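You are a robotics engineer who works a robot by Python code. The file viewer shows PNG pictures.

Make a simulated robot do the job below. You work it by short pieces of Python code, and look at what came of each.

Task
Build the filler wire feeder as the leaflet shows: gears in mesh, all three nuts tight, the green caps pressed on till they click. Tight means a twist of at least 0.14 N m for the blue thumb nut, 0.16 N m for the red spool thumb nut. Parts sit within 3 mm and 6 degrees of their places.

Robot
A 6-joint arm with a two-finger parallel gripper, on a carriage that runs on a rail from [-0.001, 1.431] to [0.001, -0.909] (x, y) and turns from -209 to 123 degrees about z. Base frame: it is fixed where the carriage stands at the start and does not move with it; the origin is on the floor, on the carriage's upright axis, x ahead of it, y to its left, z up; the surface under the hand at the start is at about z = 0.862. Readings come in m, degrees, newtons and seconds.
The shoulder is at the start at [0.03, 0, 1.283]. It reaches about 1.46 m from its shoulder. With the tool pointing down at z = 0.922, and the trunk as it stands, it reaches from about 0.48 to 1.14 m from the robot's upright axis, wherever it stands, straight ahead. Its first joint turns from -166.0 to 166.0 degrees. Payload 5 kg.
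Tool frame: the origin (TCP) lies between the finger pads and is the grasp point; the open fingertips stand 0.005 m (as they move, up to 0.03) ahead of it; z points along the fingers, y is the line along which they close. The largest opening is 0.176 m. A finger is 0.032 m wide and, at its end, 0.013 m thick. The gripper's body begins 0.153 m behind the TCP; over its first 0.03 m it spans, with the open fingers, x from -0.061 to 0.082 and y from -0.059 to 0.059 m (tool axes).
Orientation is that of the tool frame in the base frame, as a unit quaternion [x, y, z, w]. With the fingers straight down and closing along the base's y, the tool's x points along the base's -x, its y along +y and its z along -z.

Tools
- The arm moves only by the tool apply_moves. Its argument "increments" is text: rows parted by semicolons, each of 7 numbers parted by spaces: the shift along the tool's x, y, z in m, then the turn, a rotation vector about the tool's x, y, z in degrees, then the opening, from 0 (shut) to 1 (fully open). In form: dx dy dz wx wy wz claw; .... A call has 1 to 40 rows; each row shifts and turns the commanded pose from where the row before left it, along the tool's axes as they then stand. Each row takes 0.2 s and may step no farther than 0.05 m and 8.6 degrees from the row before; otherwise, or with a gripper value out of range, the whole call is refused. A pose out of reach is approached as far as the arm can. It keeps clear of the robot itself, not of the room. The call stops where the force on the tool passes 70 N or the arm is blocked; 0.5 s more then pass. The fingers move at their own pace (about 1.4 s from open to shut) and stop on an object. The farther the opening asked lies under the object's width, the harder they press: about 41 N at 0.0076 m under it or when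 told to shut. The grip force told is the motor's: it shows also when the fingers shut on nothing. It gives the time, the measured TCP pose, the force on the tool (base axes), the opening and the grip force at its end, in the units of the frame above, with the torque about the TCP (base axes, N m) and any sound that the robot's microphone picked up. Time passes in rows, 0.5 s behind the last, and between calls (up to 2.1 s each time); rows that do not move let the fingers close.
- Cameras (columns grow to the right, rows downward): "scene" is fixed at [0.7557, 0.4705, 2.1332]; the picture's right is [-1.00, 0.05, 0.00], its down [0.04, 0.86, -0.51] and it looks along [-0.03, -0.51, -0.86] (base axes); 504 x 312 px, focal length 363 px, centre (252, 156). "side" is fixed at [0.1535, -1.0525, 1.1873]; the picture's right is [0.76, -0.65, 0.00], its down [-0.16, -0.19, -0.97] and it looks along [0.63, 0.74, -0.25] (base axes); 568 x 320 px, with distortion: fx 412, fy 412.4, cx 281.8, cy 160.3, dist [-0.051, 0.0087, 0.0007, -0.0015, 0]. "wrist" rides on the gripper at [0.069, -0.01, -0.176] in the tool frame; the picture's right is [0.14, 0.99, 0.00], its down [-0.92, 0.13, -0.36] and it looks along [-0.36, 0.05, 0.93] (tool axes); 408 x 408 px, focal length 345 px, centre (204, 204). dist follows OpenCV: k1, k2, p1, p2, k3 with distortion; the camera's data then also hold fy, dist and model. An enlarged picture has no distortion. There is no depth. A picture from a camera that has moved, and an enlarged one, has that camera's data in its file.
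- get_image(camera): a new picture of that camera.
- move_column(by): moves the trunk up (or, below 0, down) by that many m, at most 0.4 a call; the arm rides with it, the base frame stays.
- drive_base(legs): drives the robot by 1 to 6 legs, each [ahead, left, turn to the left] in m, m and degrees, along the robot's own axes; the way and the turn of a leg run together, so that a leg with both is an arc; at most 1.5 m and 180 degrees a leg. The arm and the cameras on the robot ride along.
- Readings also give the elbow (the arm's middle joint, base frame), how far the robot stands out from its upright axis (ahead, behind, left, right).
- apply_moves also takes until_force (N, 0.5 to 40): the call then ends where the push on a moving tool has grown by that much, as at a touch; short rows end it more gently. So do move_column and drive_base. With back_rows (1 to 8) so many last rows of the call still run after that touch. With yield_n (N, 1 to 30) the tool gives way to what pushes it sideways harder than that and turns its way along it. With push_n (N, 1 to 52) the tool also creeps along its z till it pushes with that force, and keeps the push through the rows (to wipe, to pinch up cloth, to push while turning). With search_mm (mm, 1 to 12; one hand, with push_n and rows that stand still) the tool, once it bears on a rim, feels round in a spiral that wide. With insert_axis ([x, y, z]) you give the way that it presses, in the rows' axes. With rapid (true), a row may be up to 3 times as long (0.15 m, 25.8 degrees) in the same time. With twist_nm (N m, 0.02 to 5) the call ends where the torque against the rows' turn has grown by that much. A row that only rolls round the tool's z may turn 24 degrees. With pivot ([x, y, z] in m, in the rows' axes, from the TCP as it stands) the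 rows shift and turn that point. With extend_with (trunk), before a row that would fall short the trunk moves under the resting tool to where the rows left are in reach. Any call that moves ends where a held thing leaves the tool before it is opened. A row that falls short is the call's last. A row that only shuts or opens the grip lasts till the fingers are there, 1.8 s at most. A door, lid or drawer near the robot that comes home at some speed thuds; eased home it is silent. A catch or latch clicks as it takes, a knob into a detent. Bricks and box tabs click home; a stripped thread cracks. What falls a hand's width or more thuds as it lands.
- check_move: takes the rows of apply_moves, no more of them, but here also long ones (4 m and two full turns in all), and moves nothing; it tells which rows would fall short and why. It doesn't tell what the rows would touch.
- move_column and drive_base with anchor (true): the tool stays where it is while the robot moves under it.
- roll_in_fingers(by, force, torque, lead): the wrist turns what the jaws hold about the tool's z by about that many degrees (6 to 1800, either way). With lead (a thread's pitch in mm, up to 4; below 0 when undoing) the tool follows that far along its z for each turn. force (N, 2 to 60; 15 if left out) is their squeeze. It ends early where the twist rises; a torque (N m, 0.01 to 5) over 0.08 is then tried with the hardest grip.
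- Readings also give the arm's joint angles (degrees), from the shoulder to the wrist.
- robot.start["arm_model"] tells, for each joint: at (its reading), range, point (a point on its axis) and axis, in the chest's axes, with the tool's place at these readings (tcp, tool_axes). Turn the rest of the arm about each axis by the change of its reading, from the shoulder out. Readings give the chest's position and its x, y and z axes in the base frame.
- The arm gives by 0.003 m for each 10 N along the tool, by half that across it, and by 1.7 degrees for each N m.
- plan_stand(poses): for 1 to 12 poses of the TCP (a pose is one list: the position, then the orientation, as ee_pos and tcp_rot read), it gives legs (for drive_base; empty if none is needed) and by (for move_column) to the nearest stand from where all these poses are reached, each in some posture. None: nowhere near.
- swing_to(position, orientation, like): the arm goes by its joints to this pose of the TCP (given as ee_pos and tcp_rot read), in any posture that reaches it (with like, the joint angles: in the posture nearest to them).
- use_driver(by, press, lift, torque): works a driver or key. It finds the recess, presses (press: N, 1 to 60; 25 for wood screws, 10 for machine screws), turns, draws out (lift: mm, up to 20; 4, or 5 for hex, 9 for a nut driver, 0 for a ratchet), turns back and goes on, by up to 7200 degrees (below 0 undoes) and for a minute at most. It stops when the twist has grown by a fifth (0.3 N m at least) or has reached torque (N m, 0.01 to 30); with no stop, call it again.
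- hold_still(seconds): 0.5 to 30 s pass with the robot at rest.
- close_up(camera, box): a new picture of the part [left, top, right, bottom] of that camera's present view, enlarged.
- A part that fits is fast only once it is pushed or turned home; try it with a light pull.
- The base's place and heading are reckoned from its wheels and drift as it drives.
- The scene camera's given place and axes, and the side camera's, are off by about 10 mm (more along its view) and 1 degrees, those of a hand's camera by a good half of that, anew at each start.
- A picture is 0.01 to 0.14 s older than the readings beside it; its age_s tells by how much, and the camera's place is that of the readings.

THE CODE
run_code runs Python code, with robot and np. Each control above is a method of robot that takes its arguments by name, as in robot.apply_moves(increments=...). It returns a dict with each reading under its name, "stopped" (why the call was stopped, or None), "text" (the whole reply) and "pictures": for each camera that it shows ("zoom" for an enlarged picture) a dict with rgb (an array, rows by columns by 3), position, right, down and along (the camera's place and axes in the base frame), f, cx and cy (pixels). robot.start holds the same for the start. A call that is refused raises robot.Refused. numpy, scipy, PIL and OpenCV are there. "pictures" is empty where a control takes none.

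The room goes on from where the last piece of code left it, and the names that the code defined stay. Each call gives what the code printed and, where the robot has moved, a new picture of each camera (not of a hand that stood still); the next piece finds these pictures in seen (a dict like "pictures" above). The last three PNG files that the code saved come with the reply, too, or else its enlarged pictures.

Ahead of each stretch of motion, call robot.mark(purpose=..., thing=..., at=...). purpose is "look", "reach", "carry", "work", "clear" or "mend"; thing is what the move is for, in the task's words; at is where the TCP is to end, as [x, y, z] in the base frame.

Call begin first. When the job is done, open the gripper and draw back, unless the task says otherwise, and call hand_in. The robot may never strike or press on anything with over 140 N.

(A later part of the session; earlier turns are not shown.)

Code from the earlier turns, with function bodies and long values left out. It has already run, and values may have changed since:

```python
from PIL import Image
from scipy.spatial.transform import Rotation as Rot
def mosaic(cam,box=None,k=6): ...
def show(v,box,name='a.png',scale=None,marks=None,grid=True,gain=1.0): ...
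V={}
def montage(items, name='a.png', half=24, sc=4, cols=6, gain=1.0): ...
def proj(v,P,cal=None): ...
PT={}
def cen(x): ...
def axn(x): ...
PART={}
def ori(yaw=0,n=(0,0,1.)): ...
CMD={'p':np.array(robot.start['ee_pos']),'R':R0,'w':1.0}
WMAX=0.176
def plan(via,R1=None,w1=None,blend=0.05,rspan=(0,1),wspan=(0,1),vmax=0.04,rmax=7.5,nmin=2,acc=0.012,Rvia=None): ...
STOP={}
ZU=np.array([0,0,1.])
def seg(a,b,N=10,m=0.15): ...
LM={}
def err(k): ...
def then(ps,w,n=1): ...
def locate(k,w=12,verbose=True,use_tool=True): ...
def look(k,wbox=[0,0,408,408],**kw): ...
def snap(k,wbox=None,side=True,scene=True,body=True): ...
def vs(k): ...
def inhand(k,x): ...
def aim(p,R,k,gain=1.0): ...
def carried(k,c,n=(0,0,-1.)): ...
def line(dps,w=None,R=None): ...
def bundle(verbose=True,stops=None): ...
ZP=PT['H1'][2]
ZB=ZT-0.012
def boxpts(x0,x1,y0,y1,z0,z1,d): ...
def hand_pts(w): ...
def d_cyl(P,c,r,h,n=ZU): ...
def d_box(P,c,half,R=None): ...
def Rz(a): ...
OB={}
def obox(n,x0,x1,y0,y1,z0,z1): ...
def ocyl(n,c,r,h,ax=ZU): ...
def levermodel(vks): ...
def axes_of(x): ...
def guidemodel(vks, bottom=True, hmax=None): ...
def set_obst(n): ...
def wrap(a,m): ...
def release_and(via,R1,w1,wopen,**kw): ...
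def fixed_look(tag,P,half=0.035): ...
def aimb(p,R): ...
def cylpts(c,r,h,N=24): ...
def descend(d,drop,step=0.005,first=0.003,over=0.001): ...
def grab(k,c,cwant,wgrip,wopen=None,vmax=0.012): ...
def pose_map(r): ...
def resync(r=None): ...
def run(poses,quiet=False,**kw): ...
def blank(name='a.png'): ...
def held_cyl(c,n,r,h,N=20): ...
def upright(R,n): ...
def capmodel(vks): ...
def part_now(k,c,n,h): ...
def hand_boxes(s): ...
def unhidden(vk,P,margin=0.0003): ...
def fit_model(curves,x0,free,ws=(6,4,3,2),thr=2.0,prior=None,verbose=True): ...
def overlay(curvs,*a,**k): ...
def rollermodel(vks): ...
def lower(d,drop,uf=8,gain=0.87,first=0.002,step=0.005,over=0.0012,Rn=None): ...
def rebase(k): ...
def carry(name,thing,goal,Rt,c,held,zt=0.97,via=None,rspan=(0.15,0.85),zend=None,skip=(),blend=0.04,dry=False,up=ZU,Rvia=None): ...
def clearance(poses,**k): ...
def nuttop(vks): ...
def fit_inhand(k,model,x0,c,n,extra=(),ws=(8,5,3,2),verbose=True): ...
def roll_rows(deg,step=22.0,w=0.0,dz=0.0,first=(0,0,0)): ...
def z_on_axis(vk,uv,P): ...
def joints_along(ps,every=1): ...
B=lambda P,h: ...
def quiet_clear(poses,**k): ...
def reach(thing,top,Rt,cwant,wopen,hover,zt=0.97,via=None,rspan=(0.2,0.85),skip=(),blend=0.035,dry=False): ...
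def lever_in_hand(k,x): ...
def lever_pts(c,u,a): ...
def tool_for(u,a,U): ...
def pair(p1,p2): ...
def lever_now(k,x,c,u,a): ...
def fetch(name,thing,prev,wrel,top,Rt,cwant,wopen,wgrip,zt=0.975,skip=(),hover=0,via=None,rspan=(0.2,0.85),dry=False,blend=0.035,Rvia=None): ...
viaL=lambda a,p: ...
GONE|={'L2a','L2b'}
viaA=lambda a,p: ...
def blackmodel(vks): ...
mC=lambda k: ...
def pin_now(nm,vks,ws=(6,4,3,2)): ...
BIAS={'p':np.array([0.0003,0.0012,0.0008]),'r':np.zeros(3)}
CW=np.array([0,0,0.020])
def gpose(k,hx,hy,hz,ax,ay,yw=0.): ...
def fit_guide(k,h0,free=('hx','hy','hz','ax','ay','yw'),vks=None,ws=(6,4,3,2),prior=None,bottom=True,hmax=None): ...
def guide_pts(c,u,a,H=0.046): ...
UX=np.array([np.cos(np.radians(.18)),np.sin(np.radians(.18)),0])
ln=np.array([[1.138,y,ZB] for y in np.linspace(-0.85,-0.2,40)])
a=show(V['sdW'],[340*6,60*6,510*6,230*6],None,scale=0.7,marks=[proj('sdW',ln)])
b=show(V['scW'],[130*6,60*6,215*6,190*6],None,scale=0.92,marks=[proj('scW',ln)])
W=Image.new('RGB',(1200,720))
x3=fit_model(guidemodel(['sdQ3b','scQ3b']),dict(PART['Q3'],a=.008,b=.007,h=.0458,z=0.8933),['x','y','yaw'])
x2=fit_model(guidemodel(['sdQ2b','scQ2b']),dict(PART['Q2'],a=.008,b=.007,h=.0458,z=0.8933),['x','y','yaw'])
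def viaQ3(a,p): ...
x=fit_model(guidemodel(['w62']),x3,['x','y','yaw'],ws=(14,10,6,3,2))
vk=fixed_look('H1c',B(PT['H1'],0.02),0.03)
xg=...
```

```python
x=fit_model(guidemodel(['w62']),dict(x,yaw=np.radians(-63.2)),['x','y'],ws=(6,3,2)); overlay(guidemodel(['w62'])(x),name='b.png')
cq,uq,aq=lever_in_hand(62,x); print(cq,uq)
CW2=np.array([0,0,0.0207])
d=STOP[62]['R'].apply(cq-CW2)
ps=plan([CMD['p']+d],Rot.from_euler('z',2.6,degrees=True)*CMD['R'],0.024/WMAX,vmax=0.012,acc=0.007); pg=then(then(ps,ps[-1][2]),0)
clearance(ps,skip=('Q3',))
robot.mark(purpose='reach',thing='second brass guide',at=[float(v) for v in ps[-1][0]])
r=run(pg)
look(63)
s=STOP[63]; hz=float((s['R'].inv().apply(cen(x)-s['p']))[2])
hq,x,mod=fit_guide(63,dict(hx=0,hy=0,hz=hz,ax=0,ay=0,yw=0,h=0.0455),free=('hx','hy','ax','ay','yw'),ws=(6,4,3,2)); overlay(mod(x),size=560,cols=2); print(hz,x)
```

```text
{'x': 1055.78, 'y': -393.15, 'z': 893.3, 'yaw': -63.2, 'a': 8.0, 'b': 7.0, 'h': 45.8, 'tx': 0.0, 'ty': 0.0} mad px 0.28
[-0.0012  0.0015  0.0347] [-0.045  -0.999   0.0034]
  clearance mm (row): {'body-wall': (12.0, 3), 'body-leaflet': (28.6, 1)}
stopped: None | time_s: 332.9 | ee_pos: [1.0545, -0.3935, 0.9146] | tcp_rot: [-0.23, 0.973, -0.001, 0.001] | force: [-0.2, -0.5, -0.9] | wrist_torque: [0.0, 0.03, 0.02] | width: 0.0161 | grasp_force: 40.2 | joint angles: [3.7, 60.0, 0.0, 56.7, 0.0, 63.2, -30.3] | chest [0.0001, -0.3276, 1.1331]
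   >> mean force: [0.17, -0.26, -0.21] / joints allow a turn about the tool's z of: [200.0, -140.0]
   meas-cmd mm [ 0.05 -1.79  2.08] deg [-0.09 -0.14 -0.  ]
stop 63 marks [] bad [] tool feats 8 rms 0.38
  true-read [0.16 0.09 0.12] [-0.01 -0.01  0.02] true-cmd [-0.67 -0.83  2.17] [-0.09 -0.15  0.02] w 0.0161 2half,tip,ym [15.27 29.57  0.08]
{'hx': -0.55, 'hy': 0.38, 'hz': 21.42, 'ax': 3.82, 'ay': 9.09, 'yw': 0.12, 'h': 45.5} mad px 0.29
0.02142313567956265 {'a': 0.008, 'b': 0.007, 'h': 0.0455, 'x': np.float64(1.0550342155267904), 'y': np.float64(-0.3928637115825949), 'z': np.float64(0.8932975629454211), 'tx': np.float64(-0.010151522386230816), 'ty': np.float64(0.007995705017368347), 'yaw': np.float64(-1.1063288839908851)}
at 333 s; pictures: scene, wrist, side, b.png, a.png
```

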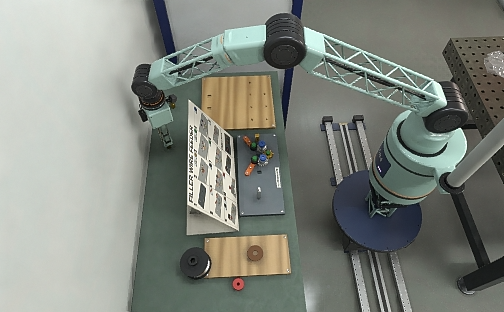

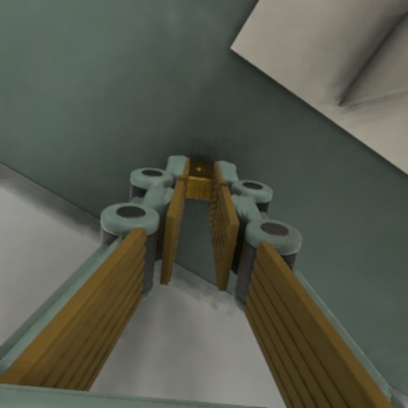

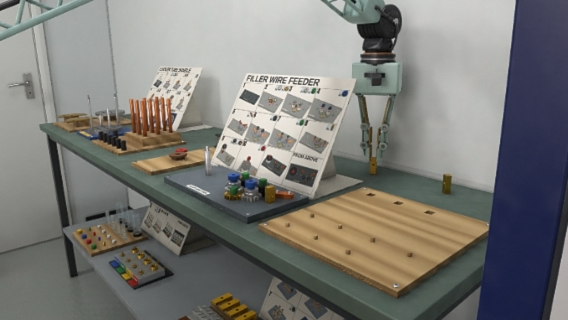

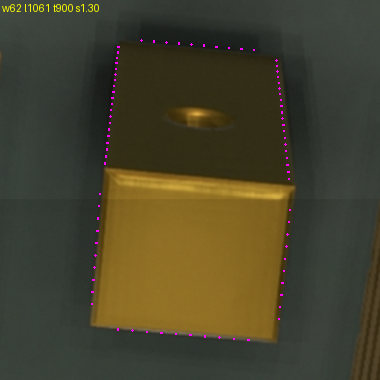

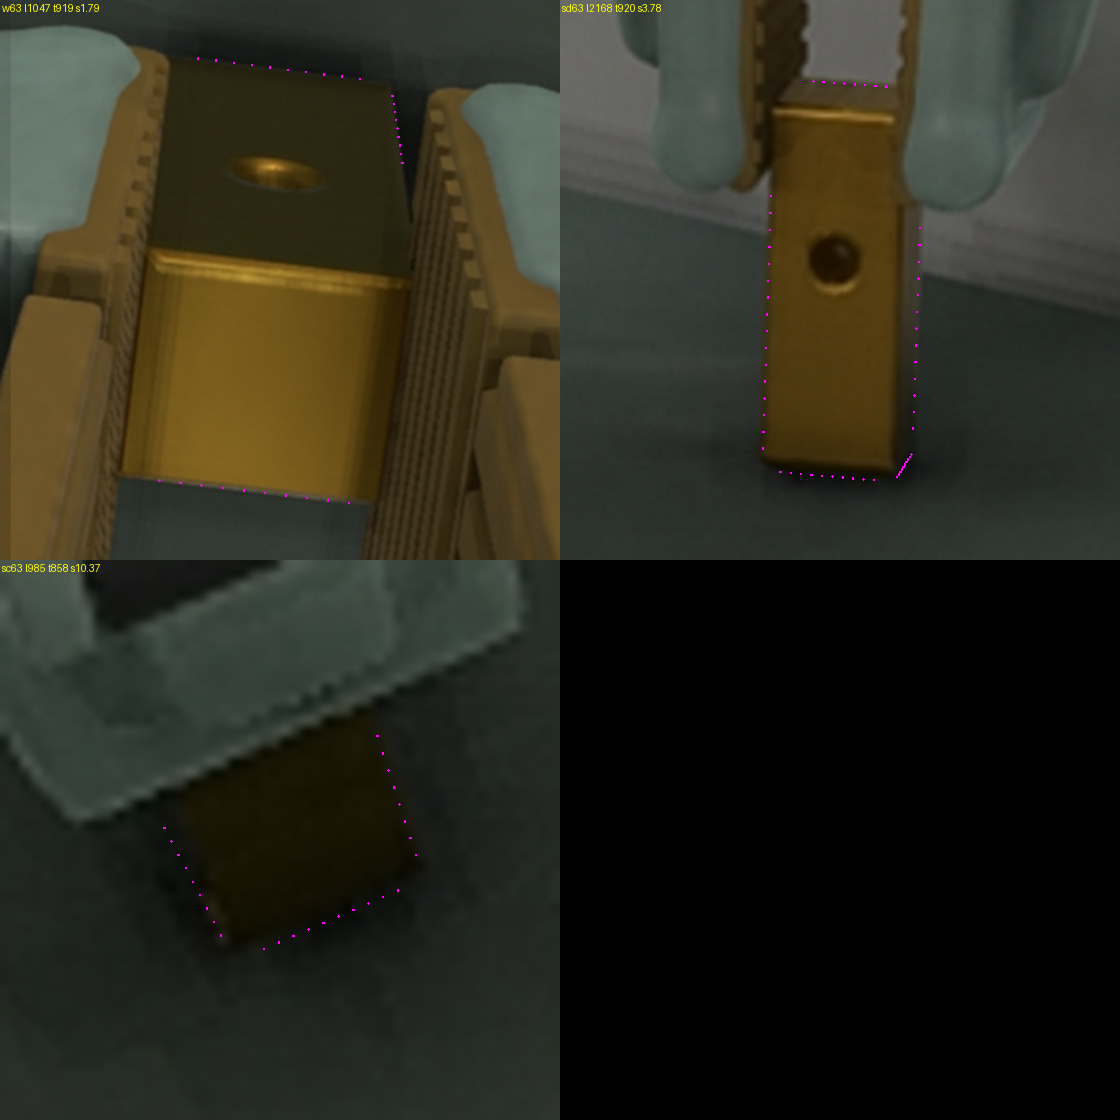

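```python
cq,uq,aq=gpose(63,hq['hx'],0.0001,hq['hz'],hq['ax'],0,0)
Rt=tool_for(uq,aq,UX)
def viaH2(a,p): return [[a[0],a[1],0.955],[1.047,-0.44,0.97],[1.035,-0.56,0.985],[0.80,-0.53,0.995],[p[0],p[1],0.998],p]
import io,contextlib
buf=io.StringIO()
with contextlib.redirect_stdout(buf): carry('Q3','second brass guide',B(PT['H2'],0.0505),Rt,cq,guide_pts(cq,uq,aq),via=viaH2,rspan=(0.35,0.8),zend=ZP+0.057,blend=0.045,dry=True)
print(buf.getvalue())
```

```text
rows 25
  clearance mm (row): {'held-table': (-2.0, 1), 'finger-N2': (1.9, 25), 'held-W2': (3.3, 24), 'held-plate': (3.7, 25), 'finger-N1': (5.5, 25), 'held-W1': (6.2, 24), 'finger-C1': (7.8, 25), 'held-G': (9.4, 24), 'finger-C2': (9.8, 25), 'held-R1': (10.6, 23), 'finger-SR': (10.7, 25), 'held-N2': (11.1, 23), 'held-K1': (11.4, 23), 'held-K2': (12.0, 23), 'body-wall': (12.0, 1), 'body-leaflet': (29.4, 5)}
  joints end [ -0.3  32.2 119.1  -0.5  28.7 -89.5   0. ] min|q5| 28.7 max step [2.8 3.9 8.5 0.  4.5 7.6] max err 0.0 q7 range [-95. -30.]
at 333 s; pictures: none, as the robot has not moved
```

```python
BIAS['p']=np.array([-0.0003,-0.0007,0.0015])
r=carry('Q3','second brass guide',B(PT['H2'],0.0525),Rt,cq,guide_pts(cq,uq,aq),via=viaH2,rspan=(0.35,0.8),zend=ZP+0.057,blend=0.045)
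look(64)
hq2,x,mod=fit_guide(64,dict(hq,hy=0,ay=0,yw=0),free=('hx','hy','ax','ay','yw'),ws=(5,3,2),vks=['w64','sc64']); overlay(guidemodel(vs(64))(x),size=560,cols=2,pad=25)
bot=cen(x)-axn(x)*0.0455; print('bottom rel socket',np.round((bot-B(PT['H2'],0))*1000,2),np.degrees([x['tx'],x['ty'],x['yaw']]))
```

```text
rows 25
  clearance mm (row): {'held-table': (-2.0, 1), 'finger-N2': (4.2, 25), 'finger-N1': (4.2, 25), 'held-W1': (4.5, 24), 'held-plate': (5.0, 25), 'held-W2': (5.3, 24), 'finger-C2': (8.9, 25), 'held-K2': (10.0, 24), 'held-G': (10.0, 24), 'finger-C1': (10.1, 25), 'held-R2': (11.3, 24), 'body-wall': (12.0, 1), 'body-leaflet': (29.4, 5)}
  joints end [ -0.5  32.2 118.9  -0.5  28.9 -89.3   0. ] min|q5| 28.9 max step [2.8 3.9 8.5 0.  4.5 7.6] max err 0.0 q7 range [-95. -30.]
stopped: None | time_s: 338.2 | ee_pos: [0.6802, -0.3238, 0.9369] | tcp_rot: [0.708, -0.706, 0.003, 0.0] | force: [0.3, 0.2, -1.6] | wrist_torque: [-0.05, -0.01, -0.02] | width: 0.0161 | grasp_force: 40.3 | joint angles: [-0.5, 32.1, 0.0, 119.2, -0.6, 28.5, -89.2] | chest [0.0003, -0.3276, 1.1331]
   >> joints allow a turn about the tool's z of: [260.0, -80.0]
   meas-cmd mm [ 0.4  -1.22  1.  ] deg [-0.02 -0.24 -0.02]
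stop 64 marks ['P1', 'SR', 'A2', 'H3'] bad [] tool feats 10 rms 0.59
  true-read [-0.22 -0.16 -0.66] [-0.03 -0.02  0.08] true-cmd [-0.69 -0.51  0.32] [-0.06 -0.26  0.07] w 0.0161 2half,tip,ym [15.45 29.65 -0.03]
{'hx': -0.57, 'hy': 0.35, 'hz': 21.42, 'ax': 2.29, 'ay': 7.0, 'yw': -2.43, 'h': 45.5} mad px 0.14
bottom rel socket [-0.02  0.08  5.82] [-0.6611  0.1434  0.3855]
at 338 s; pictures: scene, wrist, side, a.png
```

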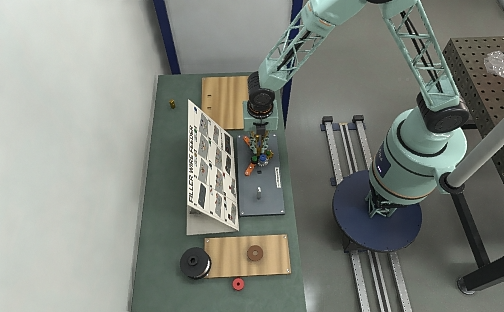

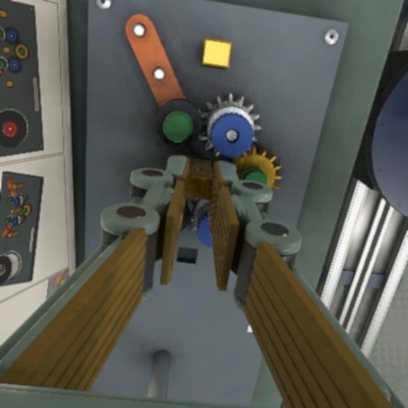

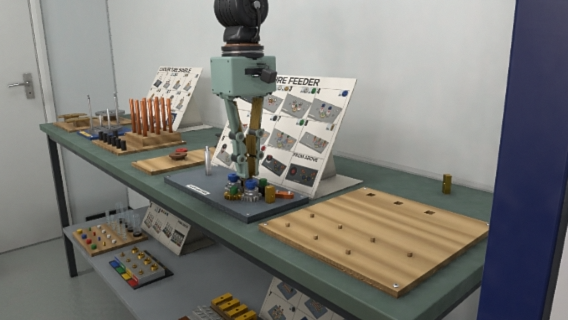

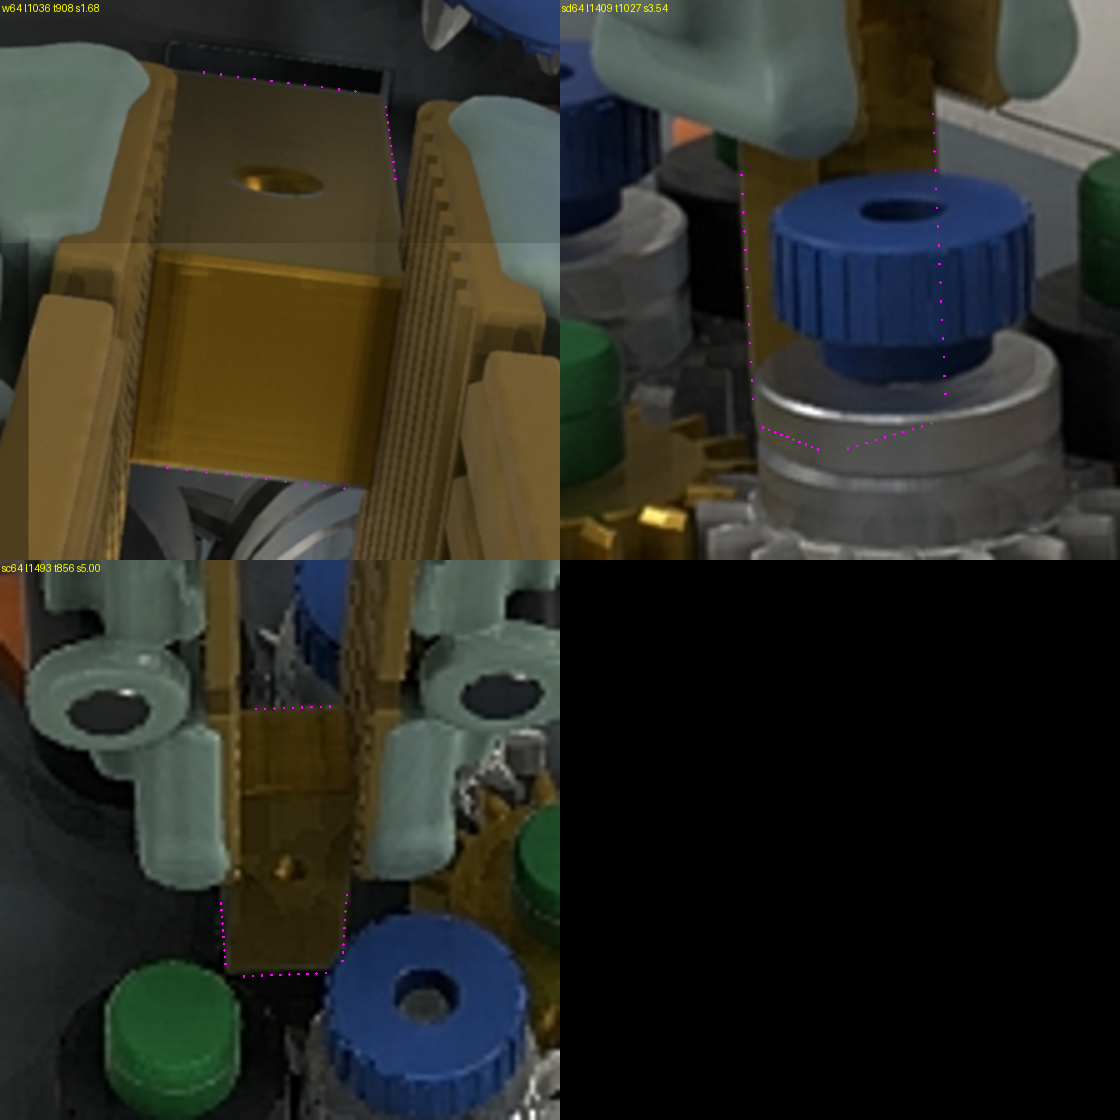

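```python
robot.mark(purpose='carry',thing='second brass guide',at=[0.6802,-0.3236,ZP+0.0575])
r=lower([0.0002,0.0],0.0058+0.011,uf=7,first=0.002,step=0.003)
look(65)
hq3,x,mod=fit_guide(65,dict(hq2),free=('hx','hy','ax','ay','yw'),ws=(4,3,2),bottom=False,hmax=0.030,vks=['w65','sc65']); overlay(guidemodel(vs(65),False,0.034)(x),size=560,cols=2,pad=40)
bot=cen(x)-axn(x)*0.0455; print('bottom rel socket',np.round((bot-B(PT['H2'],0))*1000,2),np.degrees([x['tx'],x['ty'],x['yaw']]))
```

```text
clearance mm (row): {'finger-K2': (1.0, 1), 'finger-R2': (1.8, 1), 'finger-R1': (1.9, 1), 'finger-K1': (2.1, 1), 'finger-N1': (3.4, 1), 'finger-N2': (3.6, 1), 'finger-C2': (6.9, 1)}
stopped: stopped in row 7: the force on the tool changed by as much as was asked; the commanded pose now lies on the row's line, as far along as the tool got | time_s: 340.3 | ee_pos: [0.6795, -0.3237, 0.921] | tcp_rot: [0.708, -0.707, 0.004, 0.0] | force: [-0.1, 0.9, 0.0] | wrist_torque: [-0.01, -0.01, -0.02] | width: 0.0161 | grasp_force: 40.7 | joint angles: [-0.5, 33.2, 0.0, 119.6, -0.7, 26.9, -89.1] | chest [0.0, -0.3276, 1.1331]
   >> joints allow a turn about the tool's z of: [260.0, -80.0] / stopped in row 7: the force on the tool changed by as much as was asked; the commanded pose now lies on the row's line, as far along as the tool got
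   meas-cmd mm [-0.47 -1.12  0.  ] deg [-0.1  -0.32 -0.1 ]
stop 65 marks ['P1', 'SR', 'A1', 'A2', 'H3'] bad [] tool feats 10 rms 0.52
  true-read [ 0.24 -0.16 -0.12] [0.03 0.02 0.16] true-cmd [-1.11 -0.4  -0.15] [-0.07 -0.3   0.06] w 0.0161 2half,tip,ym [15.4  29.68 -0.02]
{'hx': -0.59, 'hy': 0.27, 'hz': 21.42, 'ax': -1.77, 'ay': 1.72, 'yw': -2.58, 'h': 45.5} mad px 0.23
bottom rel socket [-0.38  0.   -9.55] [-0.4012  0.3896  0.3898]
at 340 s; pictures: scene, wrist, side, a.png
```

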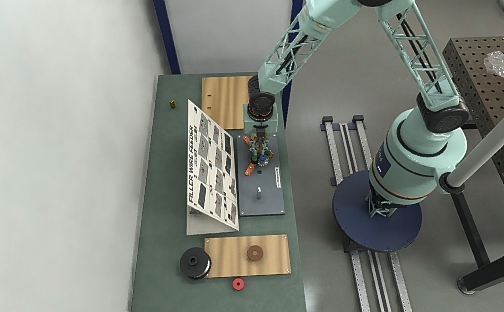

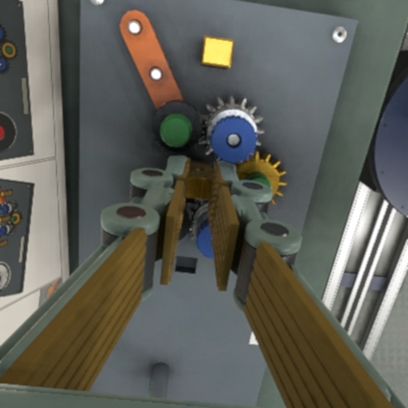

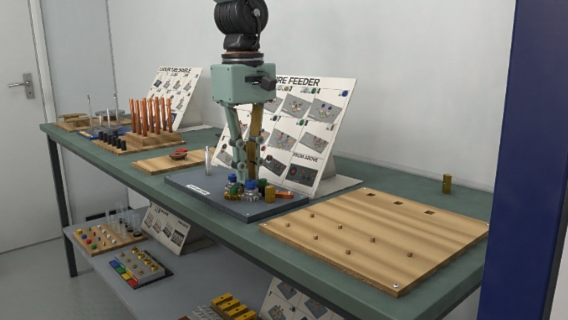

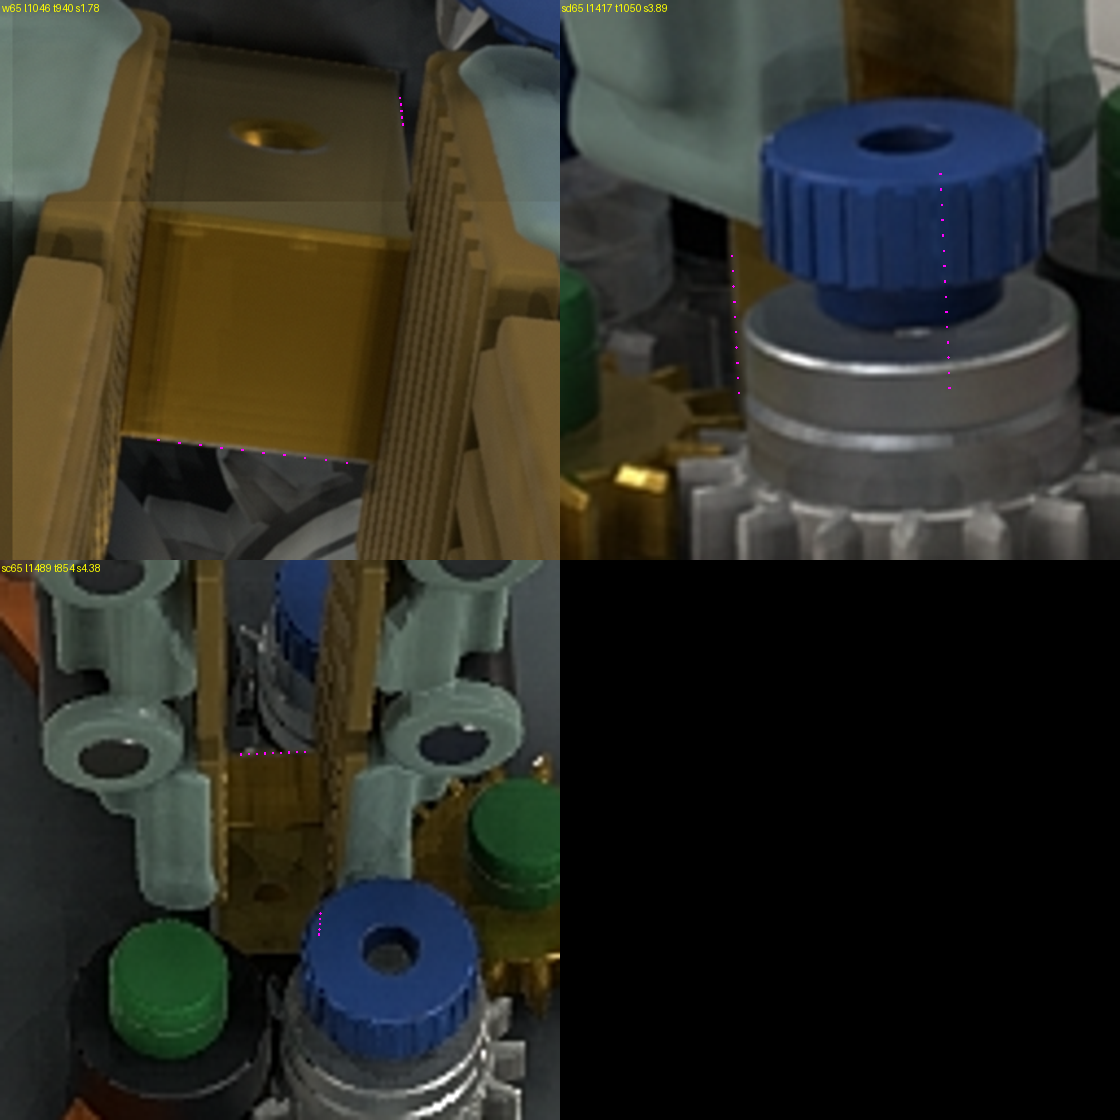

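```python
OB['Q3']=('b',B(PT['H2'],0.018),np.array([.008,.007,.018]),None)
yq=np.degrees(x2['yaw'])+90; tx_=ori(yq).apply([1,0,0]); Rq=ori(yq,ZU-np.tan(np.radians(7))*tx_)
def viaQ2(a,p): return [[a[0],a[1],0.985],[0.80,-0.50,0.985],[p[0]-0.01,p[1],0.965],[p[0],p[1],0.945],p]
fetch('Q2','third brass guide','second brass guide',0.0225,cen(x2),Rq,CW,0.032,0,zt=0.985,hover=0.014,skip=('Q3',),rspan=(0.2,0.75),via=viaQ2,dry=True,blend=0.03)
```

```text
rows 19
  clearance mm (row): {'finger-N1': (3.4, 1), 'finger-K2': (3.5, 1), 'finger-N2': (3.6, 1), 'finger-R2': (3.8, 1), 'finger-R1': (4.0, 1), 'finger-K1': (4.0, 1), 'finger-C2': (6.9, 1), 'finger-Q2': (7.3, 20), 'finger-C3': (8.2, 1), 'finger-C1': (8.4, 1), 'finger-SR': (11.9, 1), 'body-wall': (15.8, 19)}
  joints end [  14.5   59.    58.    -3.4   56.7 -154.3    0. ] min|q5| 26.9 max step [2.6 3.5 7.5 0.9 3.9 8.2] max err 0.0 q7 range [-154.  -89.]
  clearance mm (row): {'finger-Q2': (8.0, 1), 'body-wall': (16.1, 1)}
at 340 s; pictures: none, as the robot has not moved
```

```python
r=fetch('Q2','third brass guide','second brass guide',0.0225,cen(x2),Rq,CW,0.032,0,zt=0.985,hover=0.014,skip=('Q3',),rspan=(0.2,0.75),via=viaQ2,blend=0.03)
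look(66)
x=fit_model(guidemodel(['w66']),x2,['x','y'],ws=(14,10,6,3,2)); overlay(guidemodel(vs(66))(x)); print(lever_in_hand(66,x))
```

```text
rows 19
  clearance mm (row): {'finger-N1': (3.4, 1), 'finger-K2': (3.5, 1), 'finger-N2': (3.6, 1), 'finger-R2': (3.8, 1), 'finger-R1': (4.0, 1), 'finger-K1': (4.0, 1), 'finger-C2': (6.9, 1), 'finger-Q2': (7.3, 20), 'finger-C3': (8.2, 1), 'finger-C1': (8.4, 1), 'finger-SR': (11.9, 1), 'body-wall': (15.8, 19)}
  joints end [  14.5   59.    58.    -3.4   56.7 -154.3    0. ] min|q5| 26.9 max step [2.6 3.5 7.5 0.9 3.9 8.2] max err 0.0 q7 range [-154.  -89.]
  clearance mm (row): {'finger-Q2': (8.0, 1), 'body-wall': (16.1, 1)}
stopped: None | time_s: 345.2 | ee_pos: [1.0485, -0.6082, 0.9279] | tcp_rot: [0.942, -0.33, 0.059, 0.021] | force: [-0.3, -0.1, 0.7] | wrist_torque: [0.0, 0.03, 0.01] | width: 0.0318 | grasp_force: 0.1 | joint angles: [14.5, 58.8, 0.0, 58.2, -3.6, 56.5, -154.1] | chest [0.0002, -0.3276, 1.1331]
   >> joints allow a turn about the tool's z of: [320.0, -10.0]
   meas-cmd mm [ 0.67 -0.9   2.27] deg [-0.14 -0.12 -0.11]
stop 66 marks ['T2', 'X3'] bad [] tool feats 14 rms 0.35
  true-read [0.1  0.1  0.07] [-0.02  0.03  0.06] true-cmd [-0.1   0.07  2.32] [-0.16 -0.09 -0.05] w 0.0318 2half,tip,ym [32.48 30.88 -0.14]
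{'x': 1050.25, 'y': -610.41, 'z': 893.3, 'yaw': 51.49, 'a': 8.0, 'b': 7.0, 'h': 45.8, 'tx': 0.0, 'ty': 0.0} mad px 0.75
(array([-0.0016,  0.0007,  0.0347]), array([-0.0007, -1.    , -0.0013]), array([ 0.1249,  0.0012, -0.9922]))
at 345 s; pictures: scene, wrist, side, a.png
```

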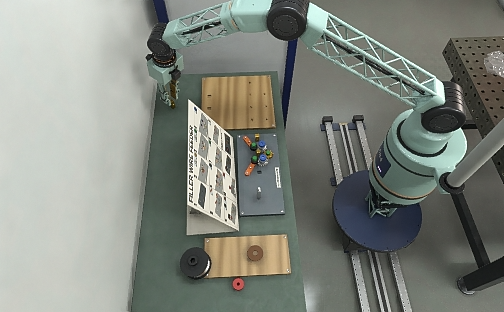

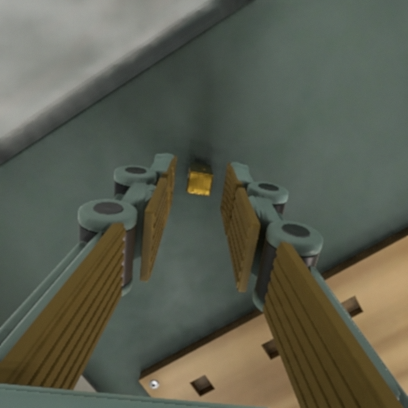

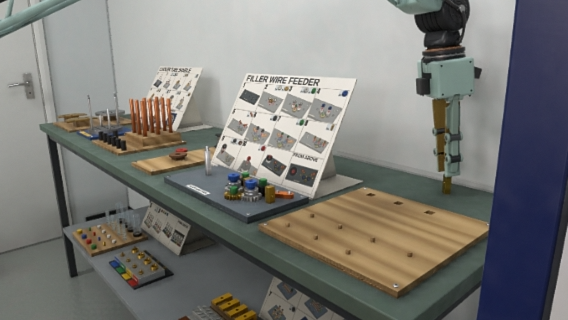

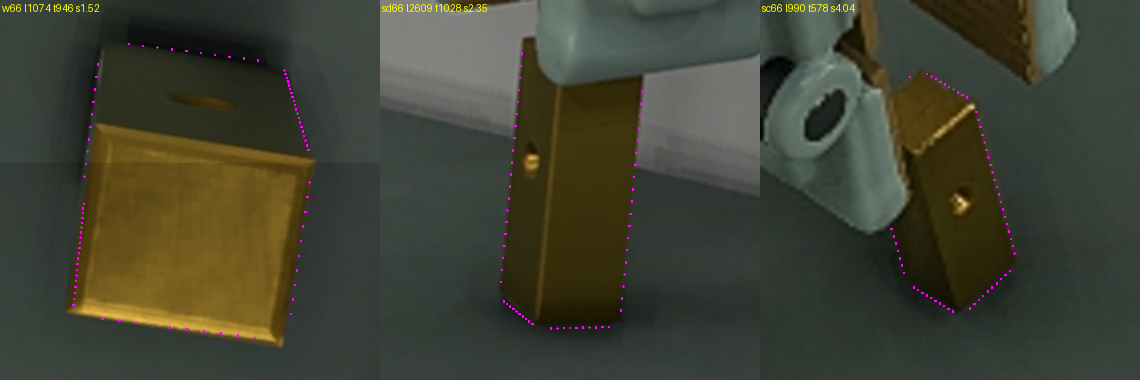

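```python
cq,uq,aq=lever_in_hand(66,x)
ps,pg=grab(66,cq,CW,0.0,0.024)
clearance(ps,skip=('Q2',))
robot.mark(purpose='reach',thing='third brass guide',at=[float(v) for v in ps[-1][0]])
r=run(pg)
look(67)
c0,u0,a0=lever_in_hand(67,x)
hq,x,mod=fit_guide(67,dict(hx=c0[0],hy=0,hz=c0[2],ax=a0[0]/-a0[2],ay=0,yw=0,h=0.0455),free=('hx','hy','ax','ay','yw'),ws=(6,4,3,2)); overlay(mod(x),size=560,cols=2); print(c0,a0,x)
```

```text
clearance mm (row): {'body-wall': (15.8, 1)}
stopped: None | time_s: 346.7 | ee_pos: [1.0475, -0.6095, 0.9136] | tcp_rot: [0.942, -0.33, 0.059, 0.021] | force: [0.3, 0.2, 0.6] | wrist_torque: [0.01, 0.01, -0.02] | width: 0.0159 | grasp_force: 41.1 | joint angles: [14.5, 59.3, 0.0, 58.8, -3.6, 55.4, -154.1] | chest [0.0001, -0.3276, 1.1331]
   >> mean force: [0.09, 0.19, 0.15] / joints allow a turn about the tool's z of: [320.0, -10.0]
   meas-cmd mm [-0.04 -1.47  2.8 ] deg [-0.14 -0.12 -0.11]
stop 67 marks ['X1'] bad [] tool feats 14 rms 0.55
  true-read [-0.13  0.73 -0.43] [0.01 0.1  0.02] true-cmd [-1.05  0.13  2.34] [-0.13 -0.02 -0.09] w 0.0159 2half,tip,ym [15.63 29.7  -0.04]
{'hx': 0.34, 'hy': -0.07, 'hz': 20.12, 'ax': 127.87, 'ay': -7.36, 'yw': -36.67, 'h': 45.5} mad px 0.31
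[ 0.0008 -0.0005  0.0201] [ 0.1236  0.0016 -0.9923] {'a': 0.008, 'b': 0.007, 'h': 0.0455, 'x': np.float64(1.0496040827983195), 'y': np.float64(-0.61049955810553), 'z': np.float64(0.8932448243163307), 'tx': np.float64(0.008137450633749254), 'ty': np.float64(0.004895269136768005), 'yaw': np.float64(0.9335708520029266)}
at 347 s; pictures: scene, wrist, side, a.png
```

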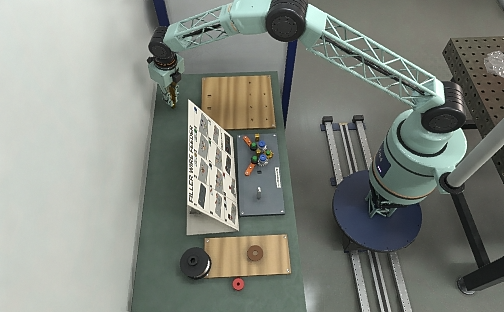

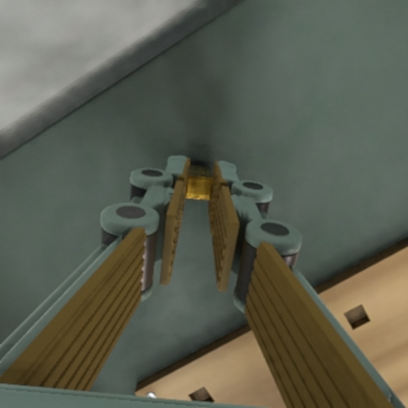

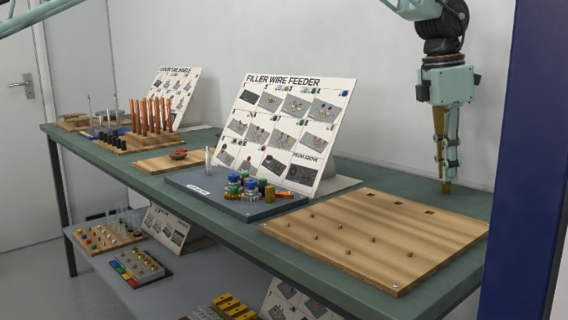

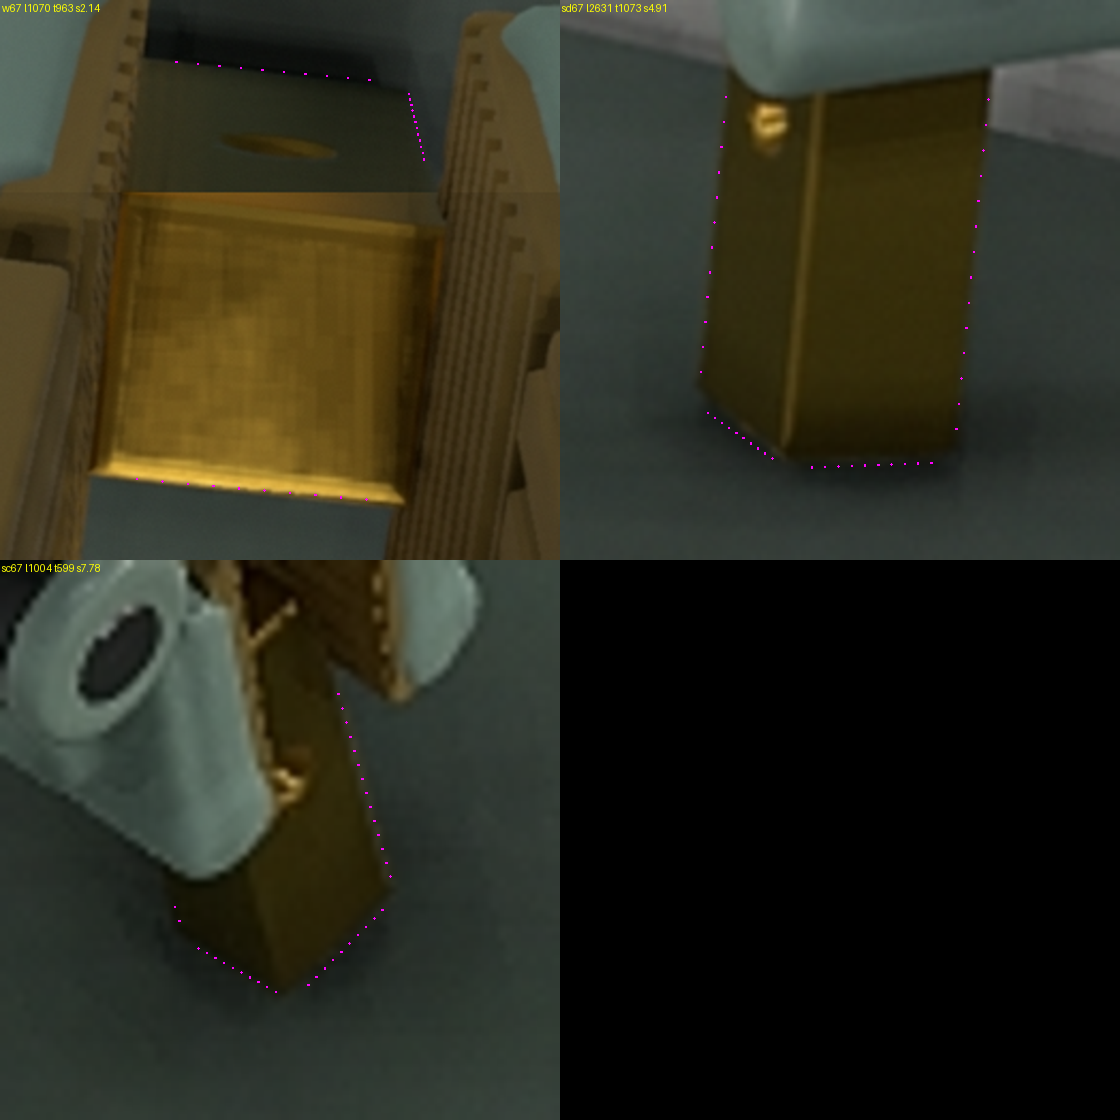

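```python
hq['yw']=0; hq['ay']=0; hq['ax']=0.126
cq,uq,aq=gpose(67,hq['hx'],0.0,hq['hz'],hq['ax'],0,0)
Rt=tool_for(uq,aq,UX)
def viaH3(a,p): return [[a[0],a[1],0.955],[0.80,-0.50,0.995],[0.69,-0.36,1.0],[p[0],p[1],0.995],p]
r=carry('Q2','third brass guide',B(PT['H3'],0.0505),Rt,cq,guide_pts(cq,uq,aq),via=viaH3,rspan=(0.15,0.7),zend=ZP+0.056,blend=0.04,dry=True)
```

```text
rows 23
  clearance mm (row): {'held-table': (-2.2, 1), 'held-plate': (3.0, 23), 'body-wall': (16.1, 1)}
  joints end [-11.1  33.3 117.6 -13.7  31.3 -67.3   0. ] min|q5| 31.3 max step [3.3 3.5 7.3 1.2 3.6 9.2] max err 0.0 q7 range [-154.  -67.]
at 347 s; pictures: none, as the robot has not moved
```

```python
r=carry('Q2','third brass guide',B(PT['H3'],0.051),Rt,cq,guide_pts(cq,uq,aq),via=viaH3,rspan=(0.15,0.7),zend=ZP+0.056,blend=0.04)
look(68)
hq2,x,mod=fit_guide(68,dict(hq),free=('hx','hy','ax','ay','yw'),ws=(5,3,2),vks=['w68','sc68'],prior={'yw':(0,0.004)})
def sock(P,vks):
    out=[]
    for vk in vks:
        for s in(1,-1):
            out.append((vk,)+seg(B(P,0)+[s*.00845,-.00745,0],B(P,0)+[s*.00845,.00745,0],6)); out.append((vk,)+seg(B(P,0)+[-.00845,s*.00745,0],B(P,0)+[.00845,s*.00745,0],6))
    return out
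overlay(guidemodel(vs(68))(x)+sock(PT['H3'],['w68','sc68']),size=560,cols=2,pad=25)
bot=cen(x)-axn(x)*0.0455; print('bottom rel socket',np.round((bot-B(PT['H3'],0))*1000,2),np.degrees([x['tx'],x['ty'],x['yaw']]))
```

```text
rows 23
  clearance mm (row): {'held-table': (-2.2, 1), 'held-plate': (3.5, 23), 'body-wall': (16.1, 1)}
  joints end [-11.1  33.2 117.5 -13.7  31.3 -67.3   0. ] min|q5| 31.3 max step [3.3 3.5 7.2 1.2 3.6 9.2] max err 0.0 q7 range [-154.  -67.]
stopped: None | time_s: 351.7 | ee_pos: [0.6796, -0.2431, 0.9333] | tcp_rot: [0.708, -0.704, 0.045, 0.045] | force: [-0.2, 0.4, -0.5] | wrist_torque: [-0.04, -0.03, -0.02] | width: 0.0159 | grasp_force: 40.2 | joint angles: [-11.0, 33.1, 0.0, 117.6, -13.7, 31.3, -67.6] | chest [0.0, -0.3276, 1.1331]
   >> joints allow a turn about the tool's z of: [240.0, -100.0]
   meas-cmd mm [ 0.01 -1.95  0.41] deg [-0.11  0.02  0.14]
stop 68 marks ['SP'] bad [] tool feats 10 rms 0.89
  true-read [-0.31 -0.42  0.34] [-0.14  0.08 -0.07] true-cmd [-1.18 -1.49  0.72] [-0.25  0.1   0.07] w 0.0159 2half,tip,ym [15.28 29.53 -0.02]
{'hx': 0.49, 'hy': 0.28, 'hz': 20.12, 'ax': 133.93, 'ay': 2.05, 'yw': -0.46, 'h': 45.5} mad px 0.39
bottom rel socket [-1.17 -0.87  4.75] [-0.0191 -0.1941  0.2791]
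at 352 s; pictures: scene, wrist, side, a.png
```

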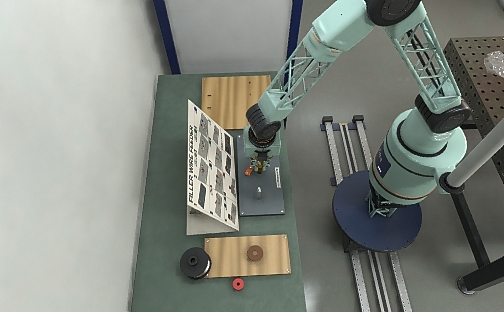

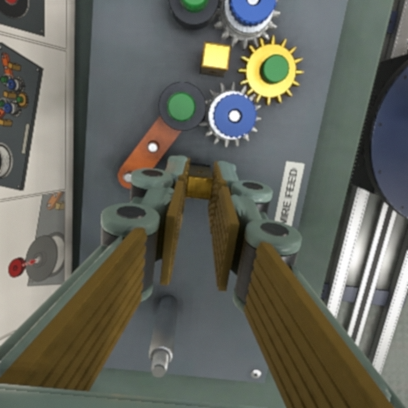

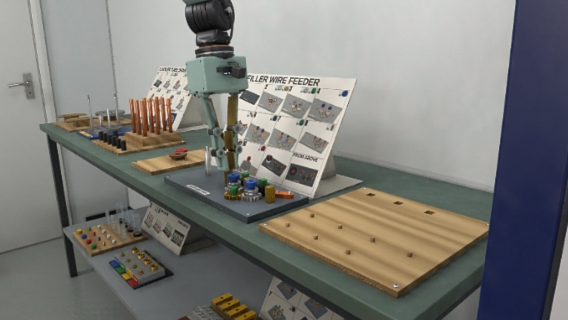

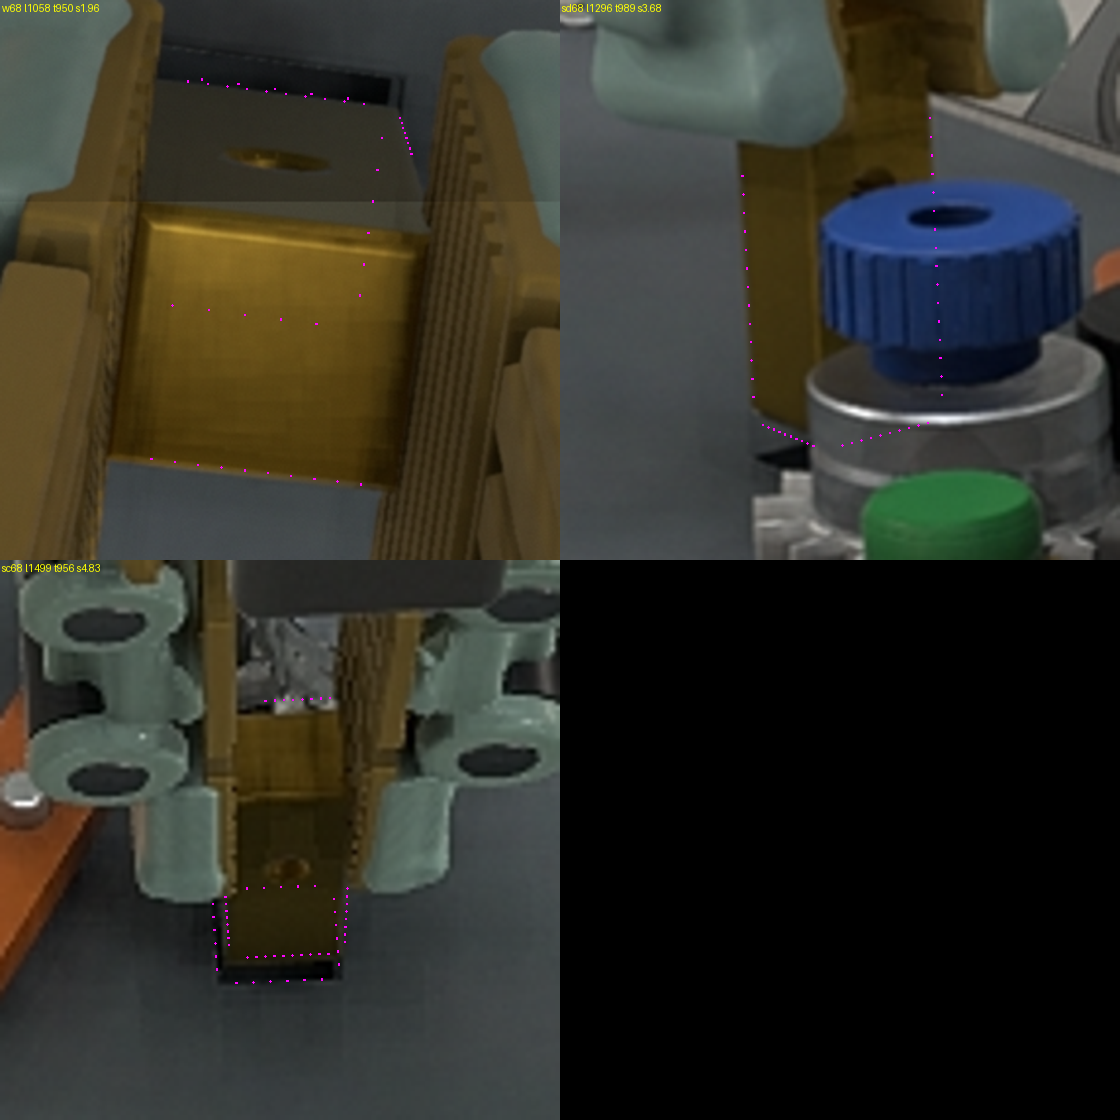

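```python
print(list(LM),GONE)
items=[(n,'w68',proj('w68',PT[n])) for n in LM if 0<proj('w68',PT[n])[0]<2448 and 0<proj('w68',PT[n])[1]<2448]
montage(items,half=70,sc=2,cols=4)
```

```text
['P1', 'P2', 'P3', 'P4', 'T1', 'T2', 'T3', 'T4', 'U1', 'U2', 'SR', 'SL', 'SP', 'SI', 'A1', 'A2', 'B1', 'B2', 'H1', 'H2', 'H3', 'X1', 'X2', 'X3', 'g1', 'g2', 'g3', 'g4', 'g5', 'g6', 'N1h', 'L1a', 'L1b', 'L2a', 'L2b'] {'L2a', 'L1a', 'L2b', 'N1h', 'L1b'}
at 352 s; pictures: a.png
```

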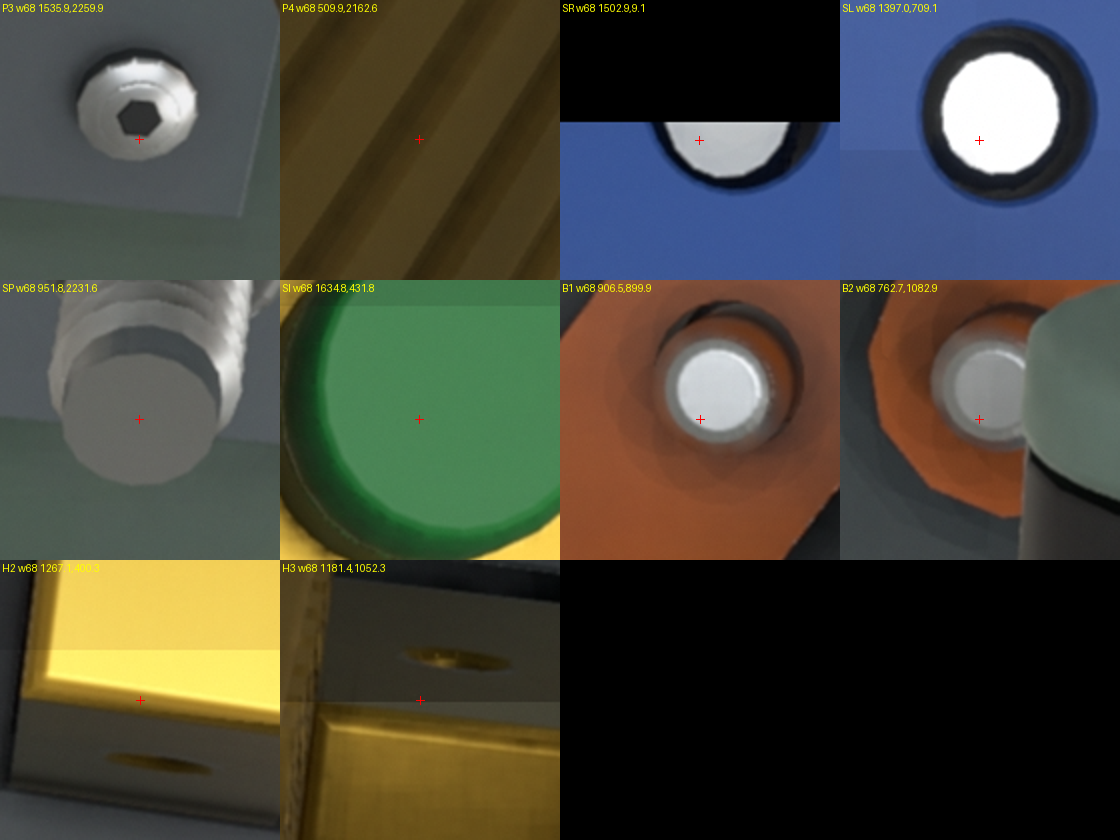

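```python
GONE|={'H1','H2','SI'}
for _ in range(2): locate(68,w=22)
items=[(n,'w68',proj('w68',PT[n])) for n in('P3','SL','SP','B1')]
montage(items,name='b.png',half=70,sc=2,cols=4)
hq2,x,mod=fit_guide(68,dict(hq),free=('hx','hy','ax','ay','yw'),ws=(5,3,2),vks=['w68','sc68'],prior={'yw':(0,0.004)})
overlay(guidemodel(vs(68))(x)+sock(PT['H3'],['w68','sc68']),size=560,cols=2,pad=25)
bot=cen(x)-axn(x)*0.0455; print('bottom rel socket',np.round((bot-B(PT['H3'],0))*1000,2),np.degrees([x['tx'],x['ty'],x['yaw']]))
```

```text
stop 68 marks ['P3', 'SL'] bad [] tool feats 10 rms 0.55
  true-read [0.23 1.   0.35] [0.09 0.01 0.19] true-cmd [-0.63 -0.07  0.73] [-0.03  0.03  0.33] w 0.0159 2half,tip,ym [15.4  29.68 -0.04]
stop 68 marks ['P3', 'SL'] bad [] tool feats 10 rms 0.55
  true-read [0.23 1.   0.35] [0.09 0.01 0.19] true-cmd [-0.63 -0.07  0.73] [-0.03  0.03  0.33] w 0.0159 2half,tip,ym [15.4  29.68 -0.04]
{'hx': 0.48, 'hy': 0.25, 'hz': 20.12, 'ax': 133.51, 'ay': 1.53, 'yw': -0.46, 'h': 45.5} mad px 0.33
bottom rel socket [-0.53  0.79  4.75] [-0.0574 -0.3975  0.54  ]
at 352 s; pictures: b.png, a.png
```

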